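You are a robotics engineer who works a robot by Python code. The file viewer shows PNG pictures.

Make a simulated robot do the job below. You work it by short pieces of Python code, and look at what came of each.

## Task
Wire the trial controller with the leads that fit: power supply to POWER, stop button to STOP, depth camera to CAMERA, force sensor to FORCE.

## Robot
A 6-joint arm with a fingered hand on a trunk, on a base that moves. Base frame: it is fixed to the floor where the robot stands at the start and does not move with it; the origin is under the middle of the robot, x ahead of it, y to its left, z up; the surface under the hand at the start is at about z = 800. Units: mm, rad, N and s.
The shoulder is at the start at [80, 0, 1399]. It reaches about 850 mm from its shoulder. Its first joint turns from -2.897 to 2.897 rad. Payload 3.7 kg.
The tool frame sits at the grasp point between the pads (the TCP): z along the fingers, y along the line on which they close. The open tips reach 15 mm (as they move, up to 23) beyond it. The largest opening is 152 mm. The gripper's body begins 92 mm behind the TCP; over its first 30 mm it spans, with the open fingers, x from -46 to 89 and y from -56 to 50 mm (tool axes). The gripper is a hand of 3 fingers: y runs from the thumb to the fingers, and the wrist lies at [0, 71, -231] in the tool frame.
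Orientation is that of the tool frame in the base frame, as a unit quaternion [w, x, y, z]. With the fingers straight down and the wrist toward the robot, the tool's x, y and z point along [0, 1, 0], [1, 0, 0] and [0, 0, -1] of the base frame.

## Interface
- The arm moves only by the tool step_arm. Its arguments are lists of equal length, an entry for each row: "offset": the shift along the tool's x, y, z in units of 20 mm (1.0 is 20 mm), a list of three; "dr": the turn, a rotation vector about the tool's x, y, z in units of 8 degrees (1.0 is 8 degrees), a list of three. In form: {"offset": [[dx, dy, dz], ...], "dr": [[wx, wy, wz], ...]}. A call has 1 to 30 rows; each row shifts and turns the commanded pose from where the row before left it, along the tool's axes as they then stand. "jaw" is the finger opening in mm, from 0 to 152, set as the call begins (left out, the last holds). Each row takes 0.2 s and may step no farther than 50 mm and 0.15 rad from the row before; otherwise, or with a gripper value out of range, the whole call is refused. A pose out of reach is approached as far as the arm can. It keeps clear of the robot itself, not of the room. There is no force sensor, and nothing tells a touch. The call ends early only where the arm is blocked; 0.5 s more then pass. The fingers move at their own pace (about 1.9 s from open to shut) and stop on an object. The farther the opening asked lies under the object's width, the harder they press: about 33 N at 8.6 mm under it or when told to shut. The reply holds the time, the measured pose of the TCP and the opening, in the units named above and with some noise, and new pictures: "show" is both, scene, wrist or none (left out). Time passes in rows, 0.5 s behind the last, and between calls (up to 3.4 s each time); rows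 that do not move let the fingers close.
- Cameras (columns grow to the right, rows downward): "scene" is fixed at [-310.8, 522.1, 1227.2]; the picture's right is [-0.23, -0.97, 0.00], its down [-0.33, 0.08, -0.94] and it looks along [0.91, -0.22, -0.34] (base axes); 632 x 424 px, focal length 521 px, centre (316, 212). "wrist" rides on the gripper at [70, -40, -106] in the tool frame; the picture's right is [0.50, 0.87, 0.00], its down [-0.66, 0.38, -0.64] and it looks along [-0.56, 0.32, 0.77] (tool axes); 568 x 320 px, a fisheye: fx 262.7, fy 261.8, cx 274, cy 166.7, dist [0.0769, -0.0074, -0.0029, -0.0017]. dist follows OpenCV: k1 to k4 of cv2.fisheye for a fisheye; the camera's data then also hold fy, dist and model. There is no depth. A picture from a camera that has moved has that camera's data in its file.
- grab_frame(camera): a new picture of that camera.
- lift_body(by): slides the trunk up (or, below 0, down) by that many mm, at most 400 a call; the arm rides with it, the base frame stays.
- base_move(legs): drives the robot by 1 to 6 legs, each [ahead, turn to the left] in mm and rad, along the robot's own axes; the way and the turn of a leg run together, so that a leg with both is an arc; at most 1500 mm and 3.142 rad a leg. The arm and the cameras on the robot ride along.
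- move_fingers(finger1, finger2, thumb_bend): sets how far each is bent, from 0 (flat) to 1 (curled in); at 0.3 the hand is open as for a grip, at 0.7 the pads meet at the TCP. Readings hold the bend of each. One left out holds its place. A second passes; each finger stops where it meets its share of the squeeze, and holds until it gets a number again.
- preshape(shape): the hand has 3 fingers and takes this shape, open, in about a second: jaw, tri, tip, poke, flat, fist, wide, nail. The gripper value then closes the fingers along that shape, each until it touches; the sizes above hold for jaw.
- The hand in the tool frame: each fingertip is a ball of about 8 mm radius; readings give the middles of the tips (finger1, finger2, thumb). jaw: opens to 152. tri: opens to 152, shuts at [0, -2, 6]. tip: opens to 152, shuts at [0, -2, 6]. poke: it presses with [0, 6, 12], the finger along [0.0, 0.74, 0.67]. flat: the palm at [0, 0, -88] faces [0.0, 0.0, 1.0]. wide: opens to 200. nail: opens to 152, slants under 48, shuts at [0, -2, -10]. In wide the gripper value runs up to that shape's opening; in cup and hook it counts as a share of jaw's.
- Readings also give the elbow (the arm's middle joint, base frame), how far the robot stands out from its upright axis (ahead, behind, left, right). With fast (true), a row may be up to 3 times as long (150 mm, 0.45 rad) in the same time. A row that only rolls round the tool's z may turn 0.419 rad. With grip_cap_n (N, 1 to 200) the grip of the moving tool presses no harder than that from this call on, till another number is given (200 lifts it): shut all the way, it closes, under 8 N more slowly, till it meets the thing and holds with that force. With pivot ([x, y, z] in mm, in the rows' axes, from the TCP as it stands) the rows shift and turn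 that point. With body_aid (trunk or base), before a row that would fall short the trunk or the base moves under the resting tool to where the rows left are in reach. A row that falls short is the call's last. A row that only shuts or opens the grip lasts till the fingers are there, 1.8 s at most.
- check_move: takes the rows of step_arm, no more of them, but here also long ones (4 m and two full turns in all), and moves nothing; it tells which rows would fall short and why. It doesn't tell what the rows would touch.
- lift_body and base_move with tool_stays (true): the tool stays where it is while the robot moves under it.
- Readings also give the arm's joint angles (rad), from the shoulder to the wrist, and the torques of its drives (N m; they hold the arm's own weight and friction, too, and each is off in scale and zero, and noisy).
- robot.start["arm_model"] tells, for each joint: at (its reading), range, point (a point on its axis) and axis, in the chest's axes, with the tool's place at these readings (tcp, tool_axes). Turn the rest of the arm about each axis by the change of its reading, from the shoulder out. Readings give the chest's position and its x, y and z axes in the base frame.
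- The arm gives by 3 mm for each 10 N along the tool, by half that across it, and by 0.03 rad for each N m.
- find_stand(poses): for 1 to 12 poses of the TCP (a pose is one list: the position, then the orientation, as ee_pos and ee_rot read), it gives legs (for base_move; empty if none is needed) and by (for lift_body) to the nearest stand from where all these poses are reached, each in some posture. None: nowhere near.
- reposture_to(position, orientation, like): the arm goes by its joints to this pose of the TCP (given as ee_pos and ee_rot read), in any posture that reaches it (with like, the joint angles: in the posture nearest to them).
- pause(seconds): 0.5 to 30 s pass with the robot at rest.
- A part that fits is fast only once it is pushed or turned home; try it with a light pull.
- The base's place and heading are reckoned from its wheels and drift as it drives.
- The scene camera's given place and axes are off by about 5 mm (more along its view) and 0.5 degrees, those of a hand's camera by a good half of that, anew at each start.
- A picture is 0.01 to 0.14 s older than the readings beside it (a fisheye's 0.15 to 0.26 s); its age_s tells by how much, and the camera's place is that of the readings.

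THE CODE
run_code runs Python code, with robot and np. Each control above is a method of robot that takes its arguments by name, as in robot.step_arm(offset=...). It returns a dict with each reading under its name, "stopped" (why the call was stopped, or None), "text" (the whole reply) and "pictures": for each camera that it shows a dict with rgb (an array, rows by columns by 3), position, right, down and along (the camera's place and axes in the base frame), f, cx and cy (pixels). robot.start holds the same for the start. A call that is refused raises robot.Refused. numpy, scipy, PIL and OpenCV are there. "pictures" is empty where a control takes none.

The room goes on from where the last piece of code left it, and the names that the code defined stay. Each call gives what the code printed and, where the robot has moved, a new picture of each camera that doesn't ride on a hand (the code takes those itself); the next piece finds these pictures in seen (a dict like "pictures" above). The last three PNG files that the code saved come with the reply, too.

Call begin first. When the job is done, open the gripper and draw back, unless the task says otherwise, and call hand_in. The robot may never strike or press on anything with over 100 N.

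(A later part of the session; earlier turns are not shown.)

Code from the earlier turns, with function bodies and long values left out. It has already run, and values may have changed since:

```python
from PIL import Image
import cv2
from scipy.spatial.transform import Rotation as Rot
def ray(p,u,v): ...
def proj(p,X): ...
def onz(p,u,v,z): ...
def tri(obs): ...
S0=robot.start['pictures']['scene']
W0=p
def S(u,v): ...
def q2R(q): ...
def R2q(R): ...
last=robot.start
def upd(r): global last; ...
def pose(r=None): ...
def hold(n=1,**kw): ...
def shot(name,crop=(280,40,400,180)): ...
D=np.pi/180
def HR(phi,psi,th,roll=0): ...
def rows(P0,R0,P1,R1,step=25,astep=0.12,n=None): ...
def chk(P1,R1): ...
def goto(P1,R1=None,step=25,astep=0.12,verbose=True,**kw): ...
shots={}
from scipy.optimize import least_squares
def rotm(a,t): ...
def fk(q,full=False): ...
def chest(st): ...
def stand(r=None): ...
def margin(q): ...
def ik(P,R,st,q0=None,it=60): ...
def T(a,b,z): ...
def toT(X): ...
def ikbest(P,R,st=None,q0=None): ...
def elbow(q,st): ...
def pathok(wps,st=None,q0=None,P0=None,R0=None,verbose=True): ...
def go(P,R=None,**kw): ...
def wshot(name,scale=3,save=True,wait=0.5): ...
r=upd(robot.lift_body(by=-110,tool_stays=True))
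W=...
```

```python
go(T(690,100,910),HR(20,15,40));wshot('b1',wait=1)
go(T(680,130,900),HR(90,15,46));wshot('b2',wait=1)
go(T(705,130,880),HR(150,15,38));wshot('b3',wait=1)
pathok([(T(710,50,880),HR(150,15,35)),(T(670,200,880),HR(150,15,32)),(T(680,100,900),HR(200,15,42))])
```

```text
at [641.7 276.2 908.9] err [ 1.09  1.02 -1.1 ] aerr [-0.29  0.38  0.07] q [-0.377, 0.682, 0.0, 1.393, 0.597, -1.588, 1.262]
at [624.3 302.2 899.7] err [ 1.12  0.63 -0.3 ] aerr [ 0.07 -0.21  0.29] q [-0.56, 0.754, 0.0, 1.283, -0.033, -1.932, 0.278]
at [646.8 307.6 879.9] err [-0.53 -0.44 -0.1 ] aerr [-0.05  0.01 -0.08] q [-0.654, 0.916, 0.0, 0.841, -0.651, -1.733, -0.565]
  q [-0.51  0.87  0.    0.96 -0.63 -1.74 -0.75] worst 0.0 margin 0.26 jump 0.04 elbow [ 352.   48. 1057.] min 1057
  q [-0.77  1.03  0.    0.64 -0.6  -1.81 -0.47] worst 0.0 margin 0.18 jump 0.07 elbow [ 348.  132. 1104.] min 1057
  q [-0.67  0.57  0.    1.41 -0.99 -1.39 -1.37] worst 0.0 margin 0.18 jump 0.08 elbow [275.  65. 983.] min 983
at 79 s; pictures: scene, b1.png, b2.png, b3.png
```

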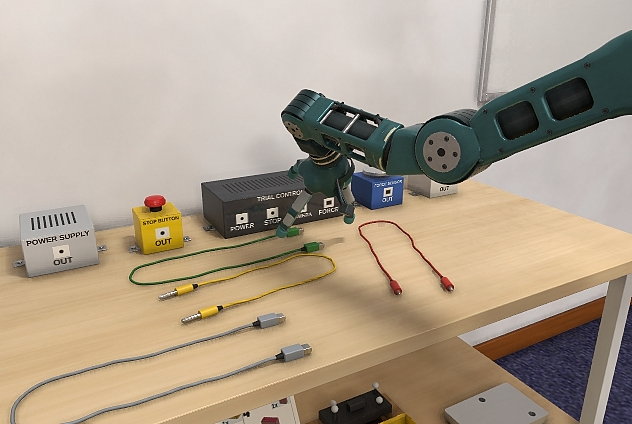

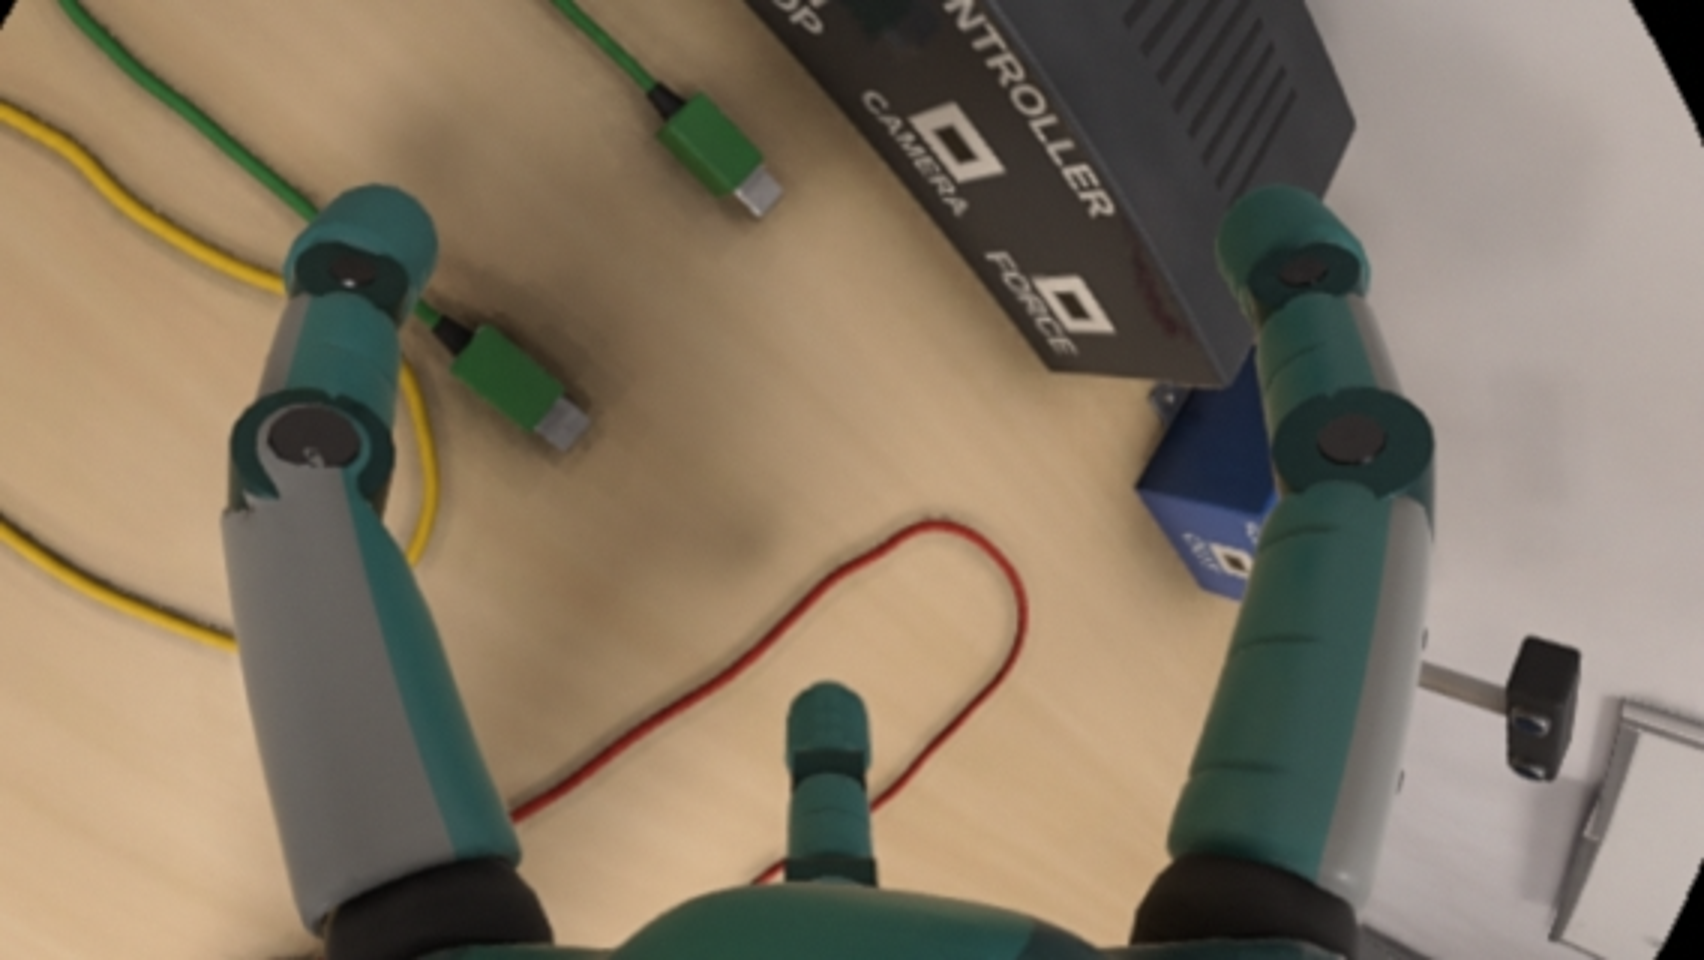

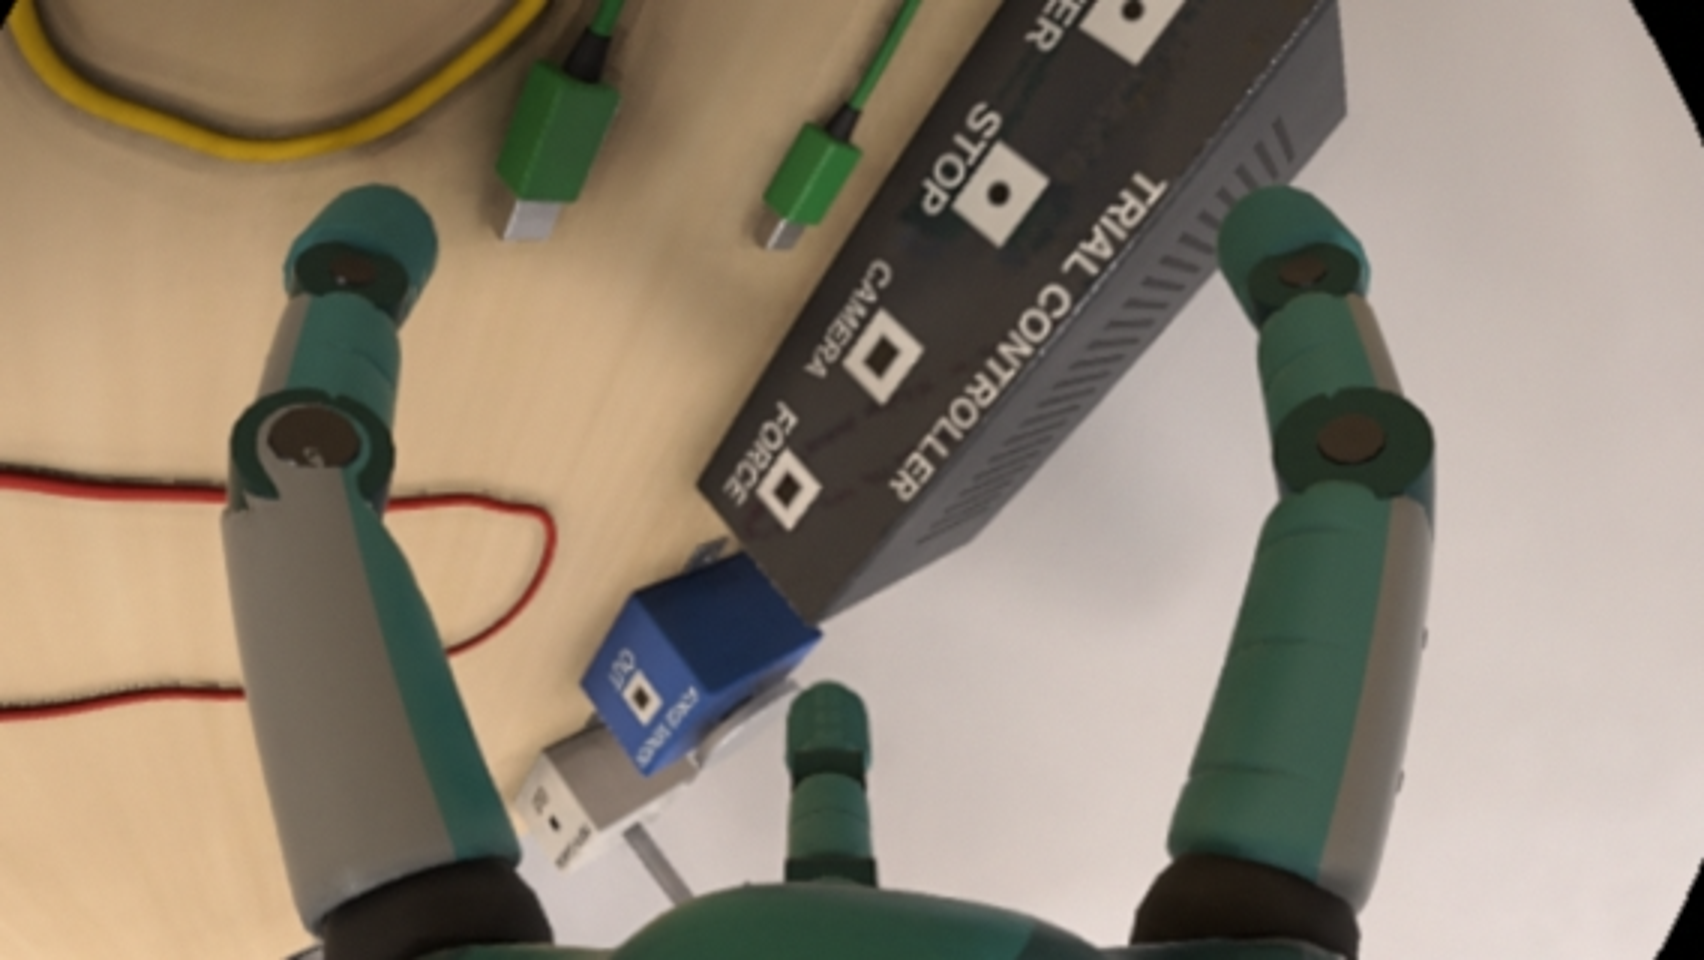

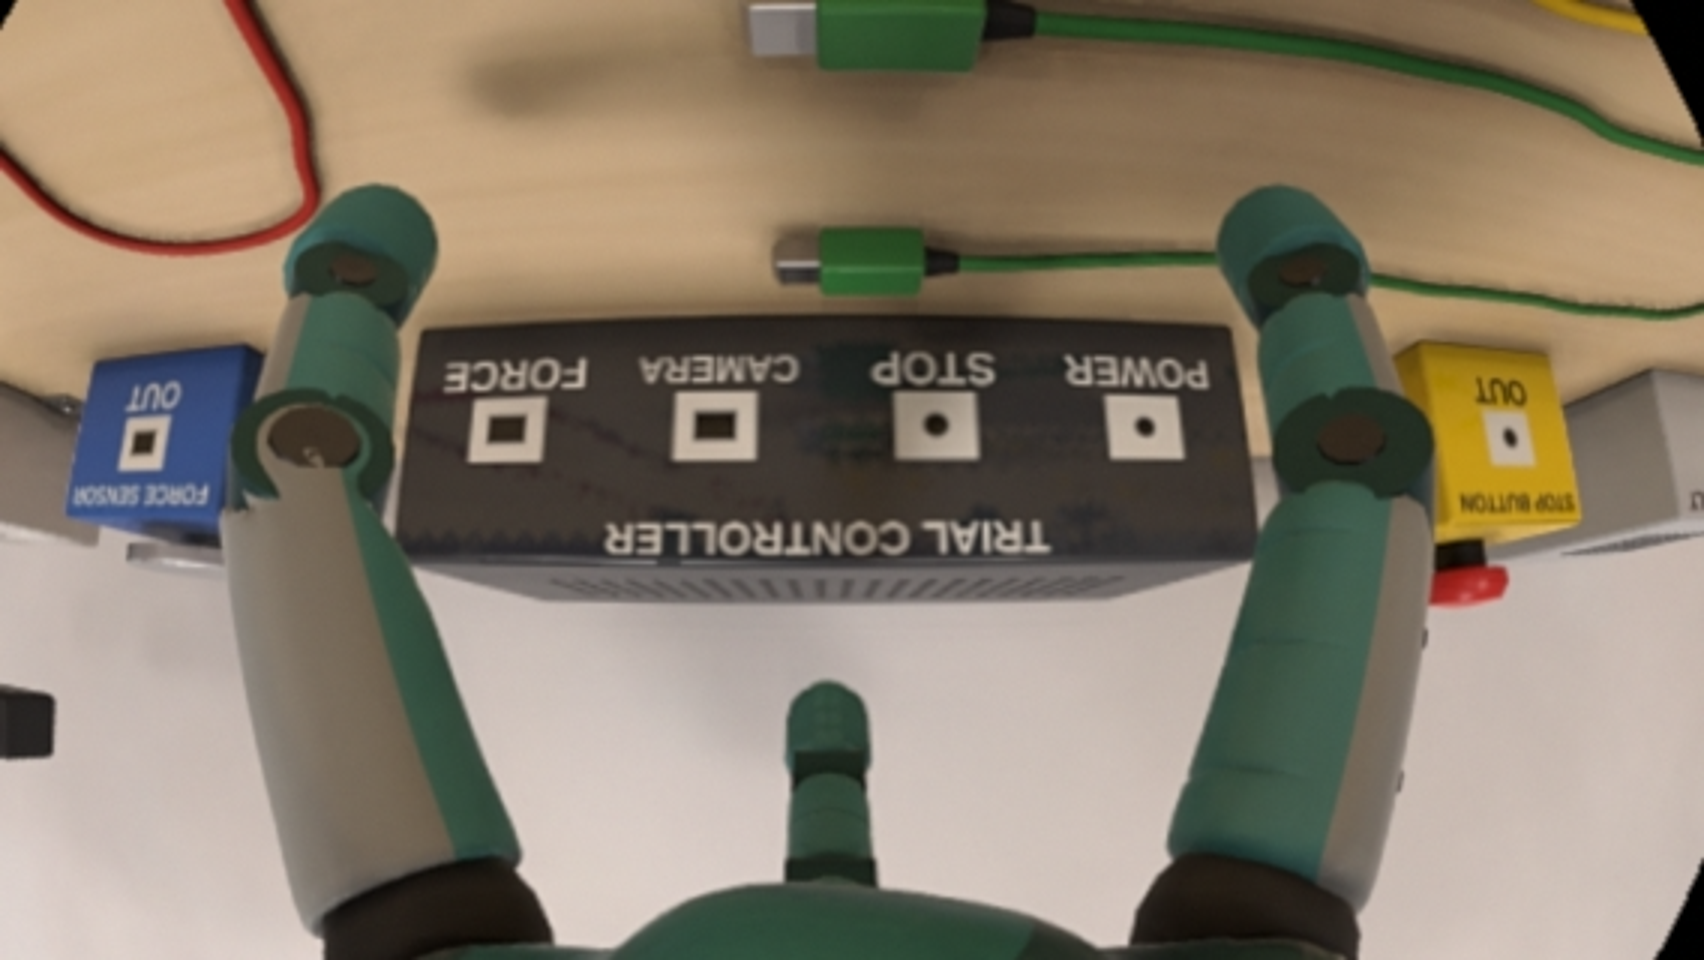

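```python
go(T(725,30,875),HR(150,15,38));wshot('b4',wait=1)
go(T(675,200,880),HR(150,15,36));wshot('b5',wait=1)
go(T(690,90,900),HR(200,15,42));wshot('b6',wait=1)
```

```text
at [692.3 215.5 873.9] err [-0.23 -1.12 -1.1 ] aerr [-0.01  0.13 -0.17] q [-0.468, 0.864, 0.0, 0.929, -0.634, -1.651, -0.737]
at [600.  369.8 882.8] err [-0.24  1.91  2.8 ] aerr [ 0.45 -0.38  0.23] q [-0.784, 0.958, 0.0, 0.771, -0.635, -1.803, -0.461]
at [642.5 263.7 900.7] err [-0.7  -1.82  0.7 ] aerr [-0.22  0.09  0.05] q [-0.642, 0.593, 0.0, 1.379, -0.979, -1.365, -1.377]
at 87 s; pictures: scene, b4.png, b5.png, b6.png
```

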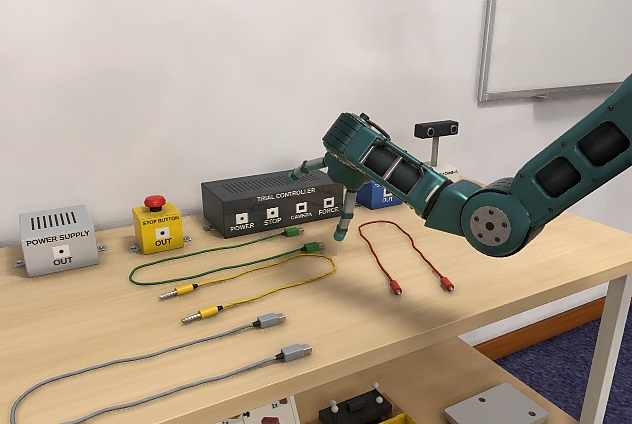

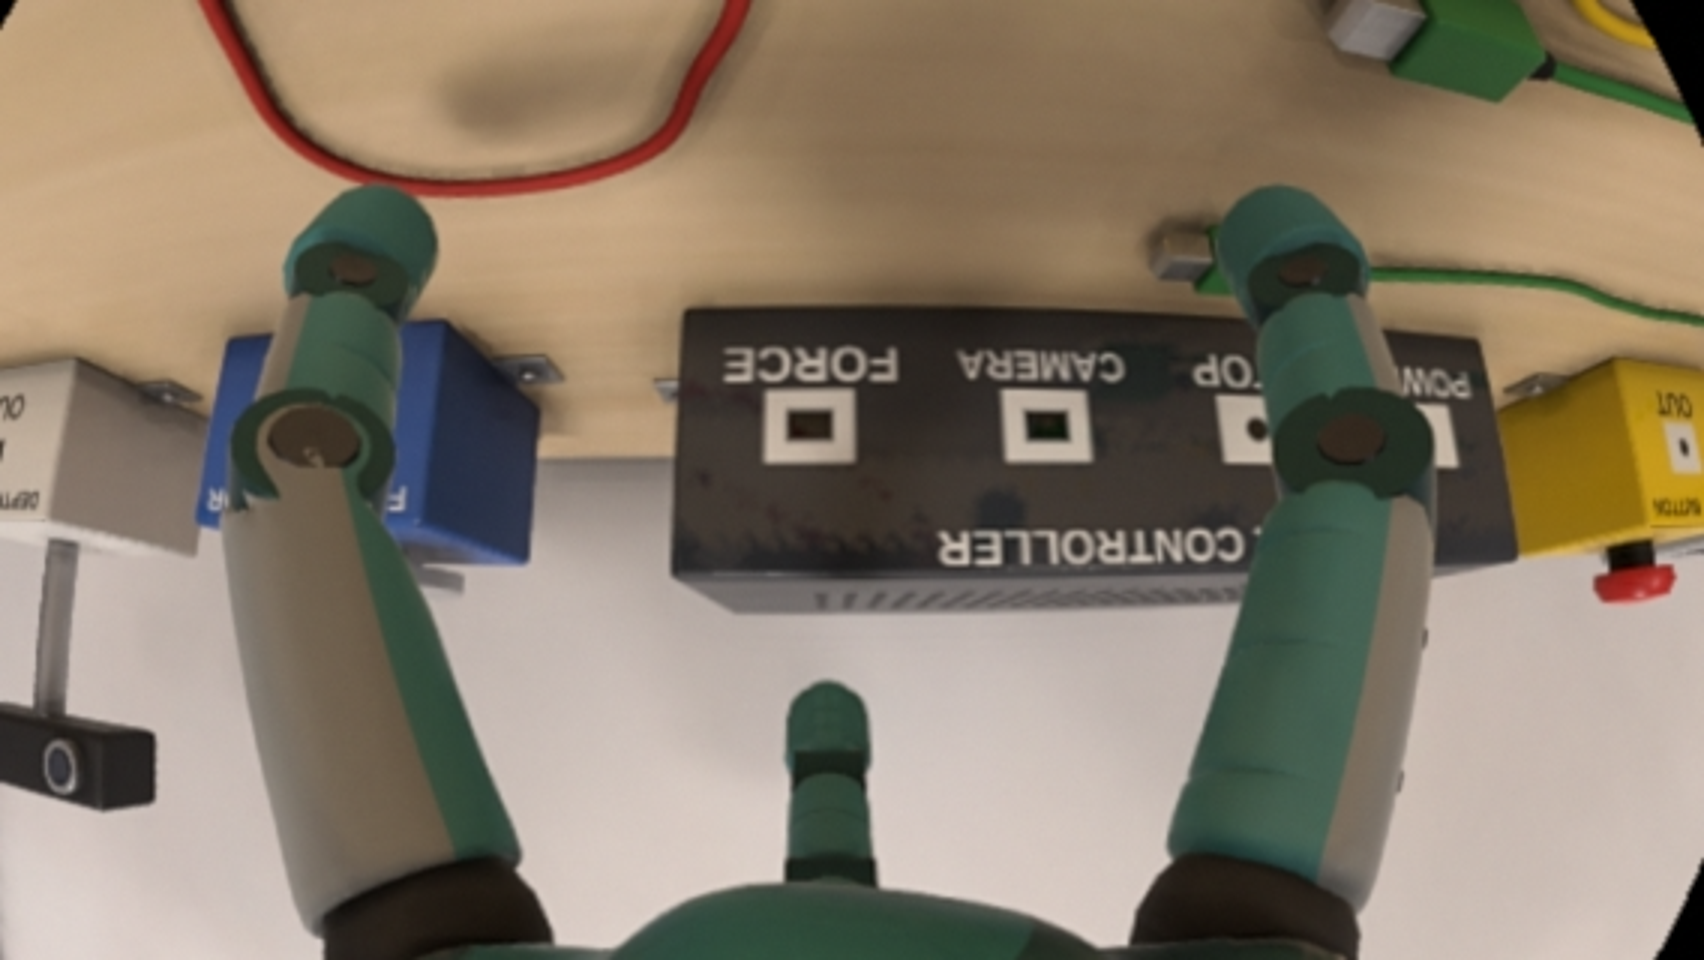

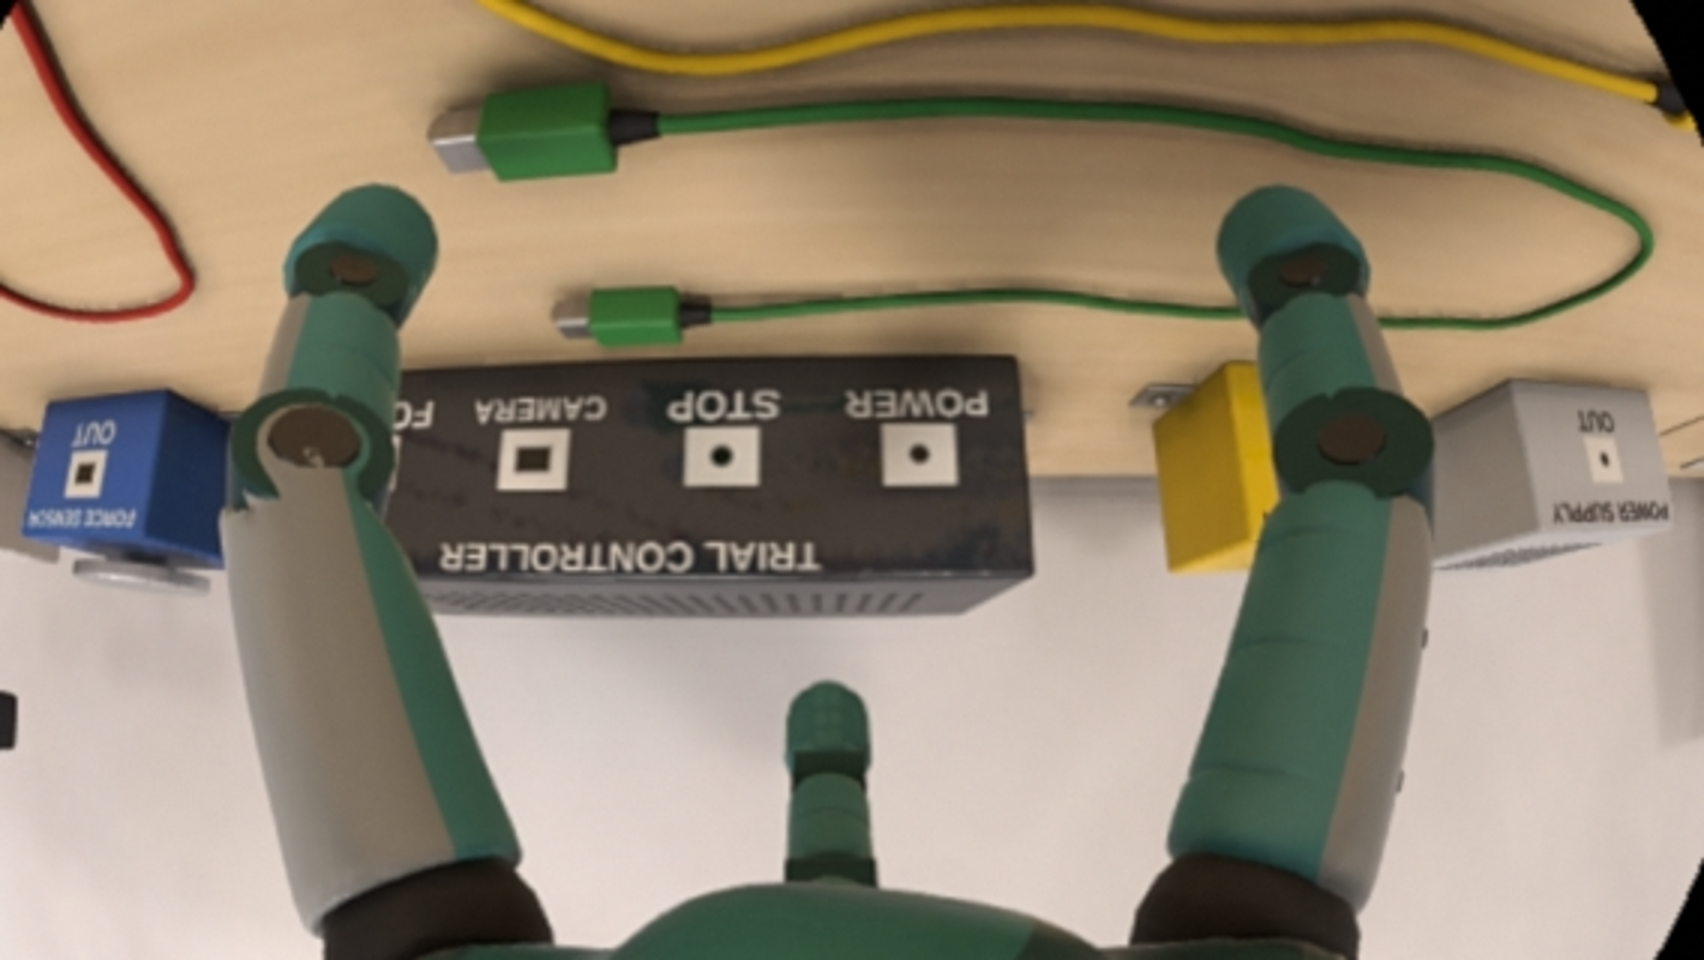

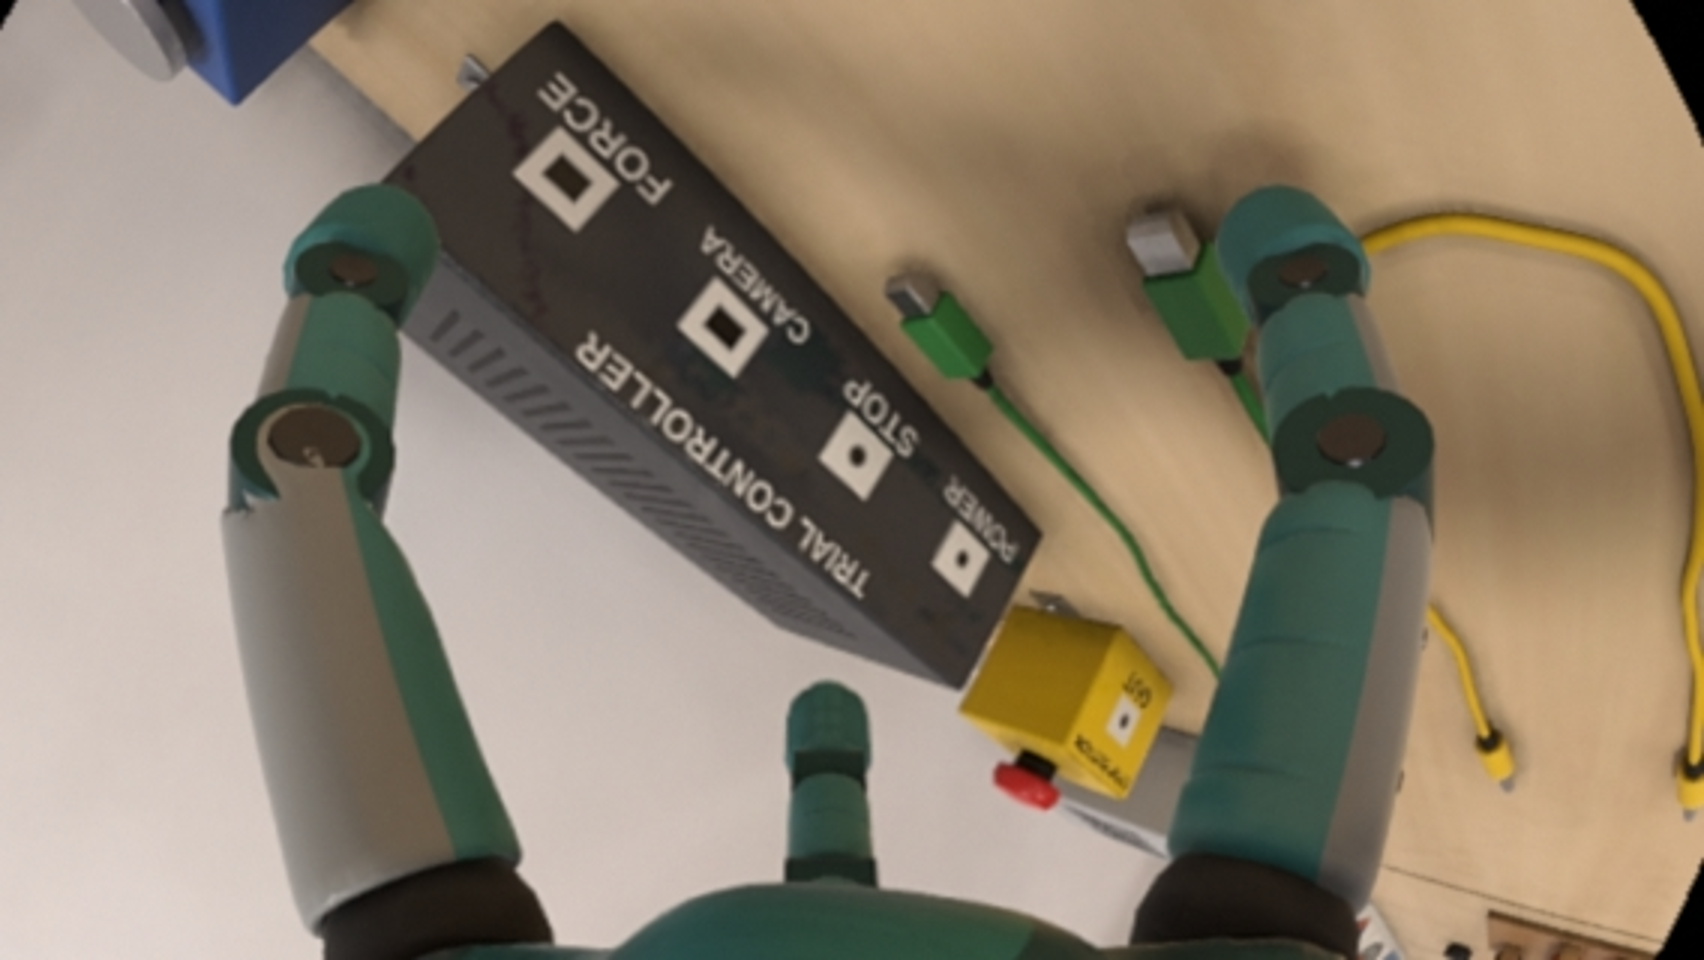

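```python
W0['P'],W0['R']=pose(robot.start); shots['w0']=W0
man={
'w0':dict(power=(1389,104),force=(1178,476),fs=(1045,665),dc=(946,799)),
'a2':dict(power=(477,183),stop=(700,166),cam=(937,164),force=(1164,173),sb=(100,247),fs=(1532,227)),
'a3':dict(power=(485,248),stop=(709,237),cam=(947,236),force=(1171,247),sb=(107,297),fs=(1544,290)),
'b1':dict(cam=(955,142),force=(1073,305)),
'b2':dict(stop=(999,193),cam=(882,357),force=(788,489),fs=(641,697),dc=(554,823)),
'b3':dict(power=(1145,427),stop=(936,425),cam=(715,426),force=(507,429),fs=(144,443),sb=(1510,437)),
'b4':dict(cam=(1046,426),force=(809,426),sb=(1683,446)),
'b5':dict(power=(919,453),stop=(721,456),cam=(533,459),fs=(85,473),ps=(1604,459)),
'b6':dict(power=(962,558),stop=(857,456),cam=(722,328),force=(566,178),sb=(1124,721)),
}
from scipy import ndimage as ndi
def holec(p,u,v,up=6,win=14):
    g=p['rgb'].astype(np.float32).mean(2)
    us=u+np.arange(-win*up,win*up+1)/up; vs=v+np.arange(-win*up,win*up+1)/up
    U,V=np.meshgrid(us,vs); G=cv2.remap(g,U.astype(np.float32),V.astype(np.float32),cv2.INTER_CUBIC,borderMode=cv2.BORDER_REPLICATE)
    c=win*up; lo=G[c-up:c+up+1,c-up:c+up+1].min(); hi=np.percentile(G,92)
    lab,n=ndi.label(G<(lo+hi)/2)
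    sub=G[c-up:c+up+1,c-up:c+up+1]; i,j=np.unravel_index(sub.argmin(),sub.shape)
    m=lab==lab[c-up+i,c-up+j]
    if m[0].any() or m[-1].any() or m[:,0].any() or m[:,-1].any(): return None
    return U[m].mean(),V[m].mean()
obs=[]
for k,d in man.items():
    for n,uv in d.items():
        u,v=S(*uv); c=holec(shots[k],u,v)
        if c is None or np.hypot(c[0]-u,c[1]-v)>1: print('manual',k,n,c,u,v); c=(u,v)
        obs.append((k,n,c[0],c[1]))
def camR(p): return np.stack([p['right'],p['down'],p['along']],1)
def corr(p,x):
    q=dict(p);Rc=camR(p)
    q['position']=p['position']+Rc@x[:3]; Rn=Rc@Rot.from_rotvec(x[3:6]*D).as_matrix()
    q['right'],q['down'],q['along']=Rn.T
    if len(x)>6: q['f']=p['f']*(1+x[6]/100); q['fy']=p.get('fy',p['f'])*(1+x[6]/100)
    return q
names=['power','stop','cam','force','fs','sb','dc']
X0={n:tri([(shots[k],u,v) for k,m,u,v in obs if m==n])[0] for n in names}
def res(x,nc):
    r=[]
    cs={k:corr(shots[k],x[:nc]) for k in man}
    for k,n,u,v in obs:
        if n not in names: continue
        i=names.index(n); r+=list(proj(cs[k],x[nc+3*i:nc+3*i+3])-[u,v])
    return np.r_[r,x[:3]/3*.3,x[3:6]/0.3*.3]
for nc in(6,7):
    x0=np.r_[np.zeros(nc),np.concatenate([X0[n] for n in names])]
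    print('rms0',res(x0,nc).std())
    s=least_squares(res,x0,args=(nc,),loss='soft_l1',f_scale=0.5)
    print(s.x[:nc],'rms',s.fun.std())
    for i,n in enumerate(names): print(n,toT(s.x[nc+3*i:nc+3*i+3]))
    if nc==6: s6=s
i=0
for k,n,u,v in obs:
    if n in names: print(k,n,s6.fun[i:i+2]);i+=2
for k,w in shots.items(): print(k,w['R'].T@(w['position']-w['P']),Rot.from_matrix(w['R'].T@camR(w)).as_rotvec()/D)
```

```text
manual w0 force (np.float64(391.6293273986152), np.float64(157.6204253214639)) 392.3333333333333 158.33333333333334
manual a2 force (np.float64(385.457123655914), np.float64(57.662365591397844)) 387.6666666666667 57.333333333333336
rms0 1.1548017839168734
[-2.19 -2.65 -5.14 -0.22  0.35  0.05] rms 0.5067086898115348
power [806.56 235.29 836.17]
stop [807.34 165.02 836.53]
cam [808.32  94.83 836.51]
force [809.21  24.16 836.35]
fs [ 809.95 -140.76  837.1 ]
sb [805.12 401.   835.99]
dc [ 808.   -315.96  839.44]
rms0 1.1548017839168734
[-2.03 -2.66 -3.67 -0.2   0.31  0.08 -0.42] rms 0.5025276633099951
power [806.69 235.23 836.07]
stop [807.36 164.95 836.46]
cam [808.31  94.81 836.43]
force [809.17  24.21 836.25]
fs [ 810.08 -141.43  836.74]
sb [805.45 401.5  835.94]
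dc [ 808.22 -317.51  838.9 ]
w0 power [0.56 0.31]
w0 force [ 0.04 -0.13]
w0 fs [0.52 0.43]
w0 dc [-0.06  0.  ]
a2 power [-0.28  0.58]
a2 stop [-0.06  0.25]
a2 cam [-0.01 -0.1 ]
a2 force [-1.6   0.12]
a2 sb [-0.48  0.41]
a2 fs [0.31 0.38]
a3 power [ 0.95 -0.24]
a3 stop [ 0.9  -0.39]
a3 cam [ 0.4  -0.53]
a3 force [ 0.29 -0.51]
a3 sb [ 0.5  -0.44]
a3 fs [-0.66 -0.06]
b1 cam [-0.02  0.73]
b1 force [-0.01  0.42]
b2 stop [-0.14 -1.87]
b2 cam [-0.06 -1.58]
b2 force [-0.19 -1.24]
b2 fs [ 0.04 -0.78]
b2 dc [ 0.04 -0.03]
b3 power [-0.37  0.03]
b3 stop [-0.34  0.49]
b3 cam [-0.26  0.46]
b3 force [-0.42  0.32]
b3 fs [-0.08  0.62]
b3 sb [-0.17 -0.03]
b4 cam [ 0.26 -0.24]
b4 force [-0.07 -0.47]
b4 sb [ 0.01 -0.15]
b5 power [ 0.33 -0.49]
b5 stop [ 0.13 -0.35]
b5 cam [ 0.   -0.42]
b5 fs [-0.31 -0.46]
b6 power [0.22 0.49]
b6 stop [0.05 0.82]
b6 cam [0.08 0.86]
b6 force [-0.28  0.61]
b6 sb [0.15 0.21]
a1 [  69.19  -40.92 -106.22] [-36.45 -20.91  57.51]
a2 [  68.66  -39.29 -106.15] [-36.12 -20.93  57.4 ]
a3 [  68.29  -40.24 -107.36] [-36.32 -20.94  57.34]
a4 [  68.94  -39.24 -104.76] [-36.35 -20.9   57.39]
a5 [  68.74  -39.65 -104.94] [-36.32 -20.93  57.43]
a6 [  69.87  -39.69 -106.03] [-36.39 -20.93  57.48]
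b1 [  70.36  -40.95 -105.59] [-36.32 -20.93  57.59]
b2 [  68.27  -40.88 -106.28] [-36.23 -20.89  57.47]
b3 [  71.84  -40.44 -105.17] [-36.25 -20.93  57.55]
b4 [  70.67  -40.94 -105.58] [-36.32 -20.99  57.45]
b5 [  71.72  -42.14 -105.16] [-36.16 -21.1   57.44]
b6 [  71.78  -39.57 -105.7 ] [-36.19 -20.99  57.51]
w0 [  69.4  -39.7 -106.2] [-36.2  -20.88  57.39]
at 87 s; pictures: none, as the robot has not moved
```

```python
SX={n:s6.x[6+3*i:9+3*i] for i,n in enumerate(names)}; XC=s6.x[:6].copy()
def rec():
    upd(robot.pause(seconds=0.7))
    w=robot.grab_frame(camera='wrist')['pictures']['wrist']; P,R=pose()
    c=corr(w,XC); uv=[holec(w,*proj(c,SX[n])) for n in('force','cam','stop')]
    cc,Rc=chest(stand()); pf,Rf=fk(np.array(last['joint angles']))
    print(P,last['ee_rot'],'cam',w['position'],'fk',Rc@pf+cc,'uv',np.array(uv).ravel(), 'res',(np.array([proj(c,SX[n]) for n in('force','cam','stop')])-np.array(uv)).mean(0))
rec();rec()
for d in [1,-1,1,-1,0.05,0.05,-0.05,-0.05,0,0]:
    upd(robot.step_arm(offset=[[0,0,-d*0.5]],dr=[[0,0,0]])); print(d,end=' ');rec()
```

```text
[642.5 263.5 898.9] [0.356, -0.28, 0.891, -0.016] cam [551.6 175.3 942. ] fk [642.45 264.81 900.54] uv [188.82  58.83 241.25 108.64 285.54 151.41] res [-0.18  0.7 ]
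[642.5 263.5 898.9] [0.356, -0.28, 0.891, -0.016] cam [551.6 175.3 941.9] fk [642.45 264.81 900.54] uv [188.78  58.88 241.19 108.72 285.51 151.47] res [-0.2   0.74]
1 [635.7 261.3 906.7] [0.356, -0.279, 0.892, -0.016] cam [546.  173.6 950.3] fk [636.13 261.97 907.09] uv [191.45  56.54 242.04 104.93 284.96 146.84] res [ 0.76 -0.82]
-1 [641.7 264.8 897.7] [0.356, -0.28, 0.891, -0.016] cam [550.8 176.2 942.1] fk [641.98 264.39 900.37] uv [188.35  59.35 240.76 108.96 284.92 151.68] res [-0.62 -0.13]
1 [636.  261.6 906.1] [0.356, -0.279, 0.892, -0.016] cam [546.8 173.6 950. ] fk [636.63 262.57 907.28] uv [191.27  56.58 241.96 105.02 284.94 146.99] res [ 1.56 -0.51]
-1 [642.  263.5 898. ] [0.356, -0.279, 0.892, -0.016] cam [551.9 176.4 942.8] fk [642.11 263.04 899.  ] uv [188.38  60.13 240.78 109.85 285.03 152.43] res [ 0.68 -1.72]
0.05 [642.  263.5 898. ] [0.356, -0.279, 0.892, -0.016] cam [551.9 176.4 942.8] fk [642.11 263.04 899.  ] uv [188.39  60.13 240.77 109.85 285.02 152.41] res [ 0.68 -1.71]
0.05 [642.1 264.1 900.2] [0.356, -0.279, 0.892, -0.016] cam [551.8 175.8 942.8] fk [642.46 263.22 900.31] uv [188.98  59.32 241.27 109.06 285.46 151.71] res [ 0.08 -0.62]
-0.05 [642.1 264.  900.1] [0.356, -0.28, 0.891, -0.016] cam [551.8 175.8 942.8] fk [642.46 263.22 900.31] uv [188.93  59.4  241.24 109.12 285.41 151.78] res [ 0.11 -0.65]
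-0.05 [642.1 264.  900.1] [0.356, -0.279, 0.892, -0.016] cam [551.8 175.8 942.8] fk [642.46 263.22 900.31] uv [188.94  59.39 241.26 109.11 285.44 151.77] res [ 0.1  -0.66]
0 [642.1 264.  900.1] [0.356, -0.279, 0.892, -0.016] cam [551.8 175.8 942.8] fk [642.46 263.22 900.31] uv [188.96  59.42 241.26 109.13 285.43 151.78] res [ 0.1  -0.67]
0 [642.1 264.  900.1] [0.356, -0.28, 0.891, -0.016] cam [551.8 175.8 942.8] fk [642.46 263.22 900.31] uv [188.94  59.39 241.24 109.12 285.43 151.77] res [ 0.12 -0.65]
at 100 s; pictures: scene
```

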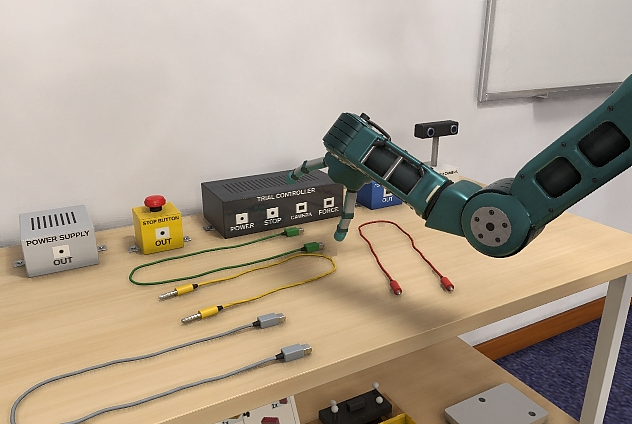

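```python
obs=[o for o in obs if not(o[0]=='a2' and o[1]=='force')]
views=list(man)
NOMP=np.array([70,-40,-106.])
# average the two position readings where both are settled
def avgcam(w):
    q=dict(w)
    Rt=camR(w)@NOMR.T
    q['position']=0.5*(w['position']+w['P']+Rt@NOMP)
    return q
NOMR=Rot.from_matrix(np.array([shots[k]['R'].T@camR(shots[k]) for k in shots])).mean().as_matrix()
print(NOMR.T)
print(np.mean([shots[k]['R'].T@(shots[k]['position']-shots[k]['P']) for k in shots],0))
base={k:(avgcam(shots[k]) if k[0]!='a' else shots[k]) for k in views}
def res2(x):
    r=[];nv=len(views)
    cs={k:corr(base[k],x[:6]+x[6+6*i:12+6*i]) for i,k in enumerate(views)}
    Xs=x[6+6*nv:].reshape(-1,3)
    for k,n,u,v in obs:
        if n not in names: continue
        sg=0.12 if n in('power','stop','cam','force') and k!='w0' else 0.3
        r+=list((proj(cs[k],Xs[names.index(n)])-[u,v])/sg)
    dv=x[6:6+6*nv].reshape(-1,6)
    return np.r_[r,x[:3]/np.array([3,3,5]),x[3:6]/0.3,(dv[:,:3]/0.5).ravel(),(dv[:,3:]/0.08).ravel(),(Xs[:,2]-Xs[:4,2].mean())/0.3]
x0=np.r_[XC,np.zeros(6*len(views)),np.concatenate([SX[n] for n in names])]
s=least_squares(res2,x0,loss='soft_l1',f_scale=2)
cov=np.linalg.inv(s.jac.T@s.jac)
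print(s.x[:6],np.sqrt(np.diag(cov))[:6],s.fun.std())
XC=s.x[:6].copy();nv=len(views)
print(s.x[6:6+6*nv].reshape(-1,6))
for i,n in enumerate(names):
    SX[n]=s.x[6+6*nv+3*i:9+6*nv+3*i];print(n,toT(SX[n]),np.sqrt(np.diag(cov))[6+6*nv+3*i:9+6*nv+3*i])
CS={k:corr(base[k],XC+s.x[6+6*i:12+6*i]) for i,k in enumerate(views)}
d=SX['power']-SX['force']; PSIC=np.degrees(np.arctan2(d[1],d[0]))-90; print(PSIC,np.linalg.norm(d)/3)
def rect(c,O,ex,ey,w,h,sc=10):
    a=(np.arange(int(w*sc))+.5)/sc-w/2; b=(np.arange(int(h*sc))+.5)/sc-h/2
    A,B=np.meshgrid(a,b); X=O+A[...,None]*ex+B[...,None]*ey
    uv=proj(c,X).astype(np.float32)
    return cv2.remap(c['rgb'],uv[...,0],uv[...,1],cv2.INTER_CUBIC)
def FL(psi): return np.array([np.cos(psi*D),np.sin(psi*D),0]),np.array([-np.sin(psi*D),np.cos(psi*D),0])
UP=np.array([0,0,1.])
f_,l_=FL(PSIC)
rowsI=[]
for k in['b3','b6','a3']:
    rowsI.append(np.hstack([rect(CS[k],SX[n],-l_,-UP,36,30) for n in['power','stop','cam','force']]))
Image.fromarray(np.vstack(rowsI)).save('r.png')
Image.fromarray(rect(CS['b3'],(SX['stop']+SX['cam'])/2,-l_,-UP,320,120,5)).save('r2.png')
```

```text
[[ 0.5   0.87 -0.  ]
 [-0.66  0.38 -0.64]
 [-0.56  0.32  0.77]]
[  69.83  -40.28 -105.78]
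[-1.62 -1.08 -6.66 -0.12  0.2   0.15] [0.31 0.88 1.02 0.1  0.07 0.07] 0.4895517969348893
[[ 0.08  0.1  -0.05 -0.02  0.01  0.02]
 [-0.17  0.41 -0.5  -0.02  0.02 -0.01]
 [ 0.48 -0.98  0.45  0.06  0.    0.06]
 [-0.03  0.11  0.35 -0.01 -0.   -0.02]
 [-0.23 -0.27 -0.34  0.01  0.01 -0.08]
 [-0.1   0.16  0.27 -0.02  0.   -0.03]
 [ 0.16 -0.06  0.    0.01  0.01  0.03]
 [-0.32 -0.35 -0.42  0.05 -0.05  0.07]
 [ 0.12  0.72  0.17 -0.06  0.01 -0.03]]
power [805.74 234.98 838.85] [0.82 0.64 0.98]
stop [806.23 164.91 838.87] [0.83 0.43 0.97]
cam [806.78  94.82 838.85] [0.86 0.32 0.97]
force [807.25  24.69 838.81] [0.94 0.38 0.98]
fs [ 808.29 -140.63  838.79] [1.23 0.92 1.  ]
sb [804.53 400.06 838.9 ] [0.89 1.42 1.  ]
dc [ 808.35 -319.44  838.85] [2.   2.16 1.01]
15.410486727871657 70.09838329483335
at 100 s; pictures: r.png, r2.png
```

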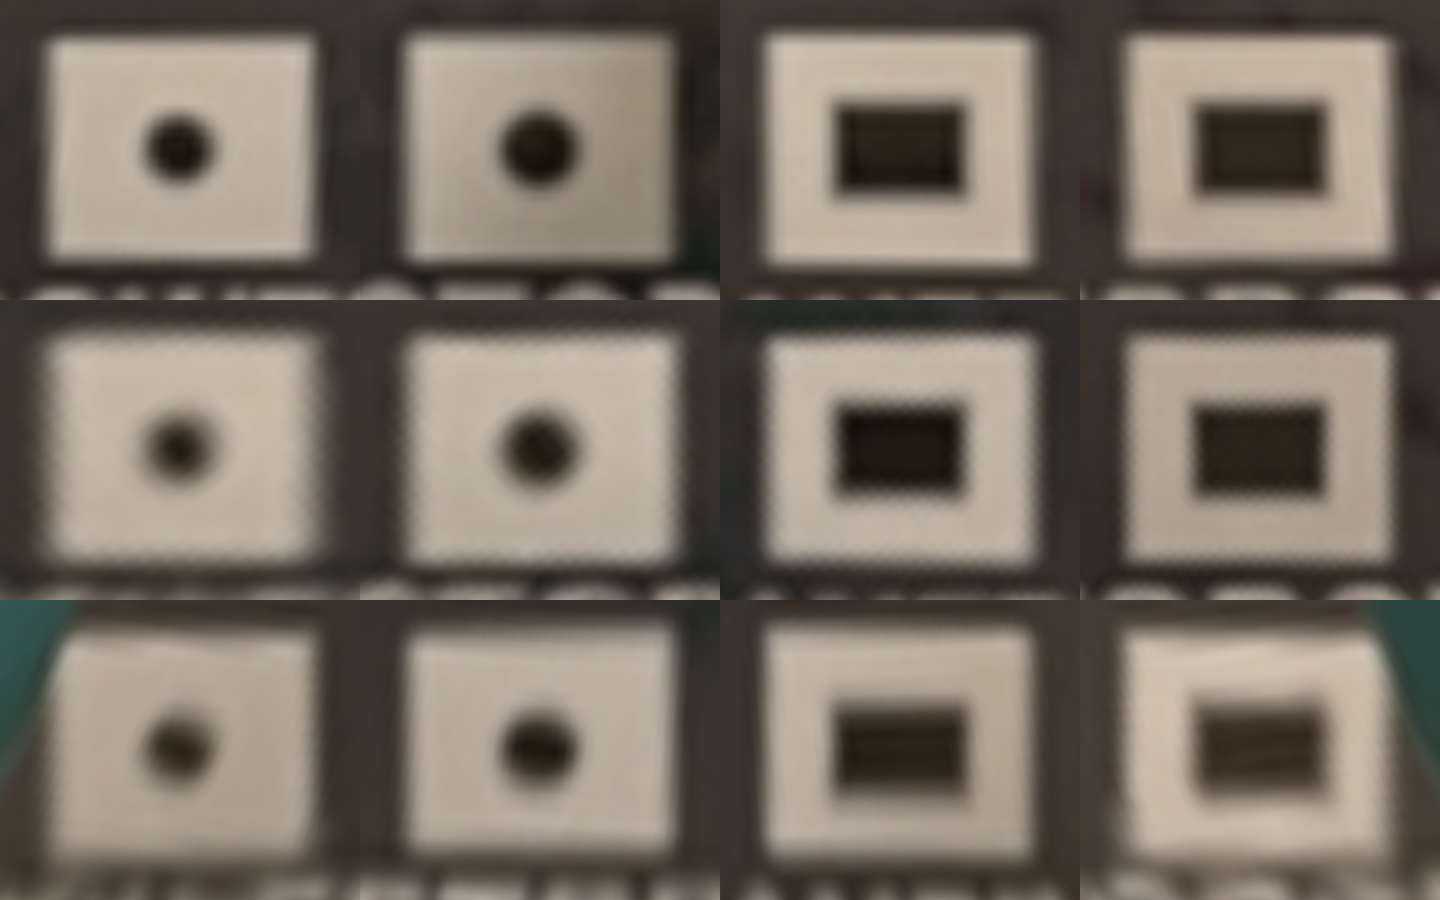

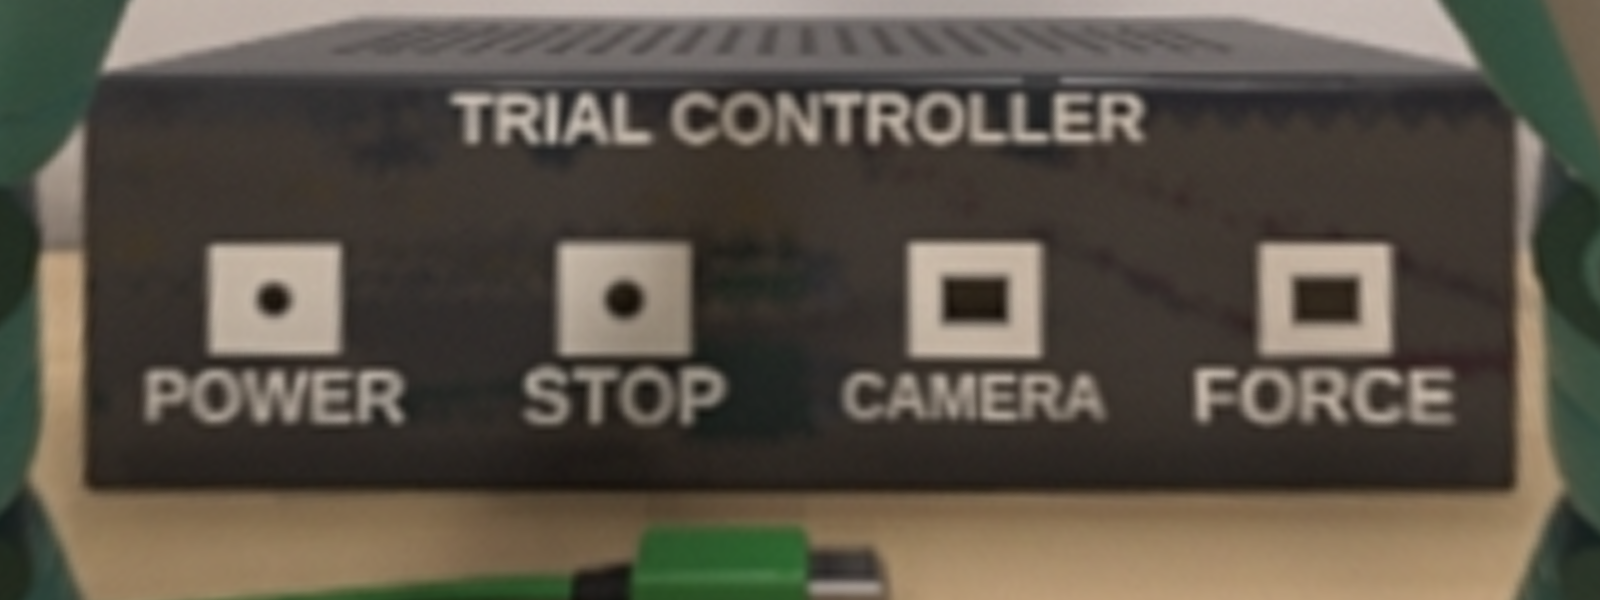

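```python
from PIL import ImageDraw
PSI=15.4
f_,l_=FL(PSI)
for k in['a1','a4','a5','a6']: CS[k]=corr(shots[k],XC)
def grid(img,w,h,sc,stepmm=10,col=(255,255,255)):
    im=Image.fromarray(img).convert('RGBA');ov=Image.new('RGBA',im.size,(0,0,0,0));d=ImageDraw.Draw(ov)
    for i in range(-20,21):
        x=(w/2+i*stepmm)*sc-.5;y=(h/2+i*stepmm)*sc-.5
        al=140 if i==0 else 55
        d.line([(x,0),(x,h*sc)],fill=col+(al,));d.line([(0,y),(w*sc,y)],fill=col+(al,))
    return np.array(Image.alpha_composite(im,ov).convert('RGB'))
pl={}
for n,ob in dict(g1=[('a2',782,326),('a3',788,413),('b3',872,262),('b2',813,176),('b1',710,146)],g2=[('a2',788,596),('b5',547,132),('b1',508,378),('b2',558,133)],
   gr1=[('a4',762,329),('a5',1020,775),('a6',82,440)],gr2=[('a4',764,627),('a6',150,648)],y1=[('a5',749,283),('a1',224,280),('a3',80,797),('a2',166,704)],y2=[('a5',802,595),('a4',483,87),('a2',228,888)],
   r1=[('a6',704,441),('a4',1483,374),('a5',1520,735),('a1',808,576)],r2=[('a6',996,538),('a4',1607,468),('a1',972,629)]).items():
    X,e=tri([(CS[k],*S(u,v)) for k,u,v in ob]);pl[n]=X;print(n,toT(X),np.round(e,1))
ims=[grid(rect(CS[k],np.r_[pl[n][:2],z],-l_,-f_,70,50,8),70,50,8) for n,k,z in[('g1','a3',812),('gr1','a4',812),('y1','a5',808),('r1','a6',808),('g2','a2',812),('y2','a5',808)]]
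Image.fromarray(np.vstack([np.hstack(ims[:3]),np.hstack(ims[3:])])).save('r.png')
def length(pts):
    X=np.array([onz(S0,*S(u,v),803) for u,v in pts]);return np.linalg.norm(np.diff(X,axis=0),axis=1).sum()
print('green',length([(840,702),(700,740),(560,768),(420,800),(390,832),(410,851),(500,846),(650,810),(800,777),(905,747)]))
print('yellow',length([(595,856),(700,832),(820,793),(910,764),(970,770),(1003,795),(985,820),(900,850),(780,893),(668,921)]))
print('red',length([(1172,838),(1130,775),(1080,700),(1085,675),(1140,663),(1200,682),(1245,745),(1322,826)]))
print('grey',length([(760,972),(600,1020),(450,1066),(300,1098),(130,1150),(45,1225),(40,1275),(100,1300),(200,1270),(300,1233),(500,1185),(700,1120),(828,1073)]))
```

```text
g1 [762.55 136.89 806.38] [0.  0.3 0.6 0.3 0.5]
g2 [672.32 136.73 806.37] [0.6 0.4 0.5 0.7]
gr1 [464.95 322.15 806.92] [0.7 0.6 0.4]
gr2 [377.68 325.5  810.02] [0.3 0.3]
y1 [621.05 405.74 809.09] [0.2 1.1 1.1 0.7]
y2 [532.65 393.17 807.52] [0.4 1.4 1.5]
r1 [455.78  92.51 805.79] [1.  1.7 0.3 1. ]
r2 [424.09   8.16 805.46] [1.1 0.9 0.3]
green 696.846571226172
yellow 548.9549890068979
red 615.4661806707534
grey 686.2584320876665
at 100 s; pictures: r.png
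```

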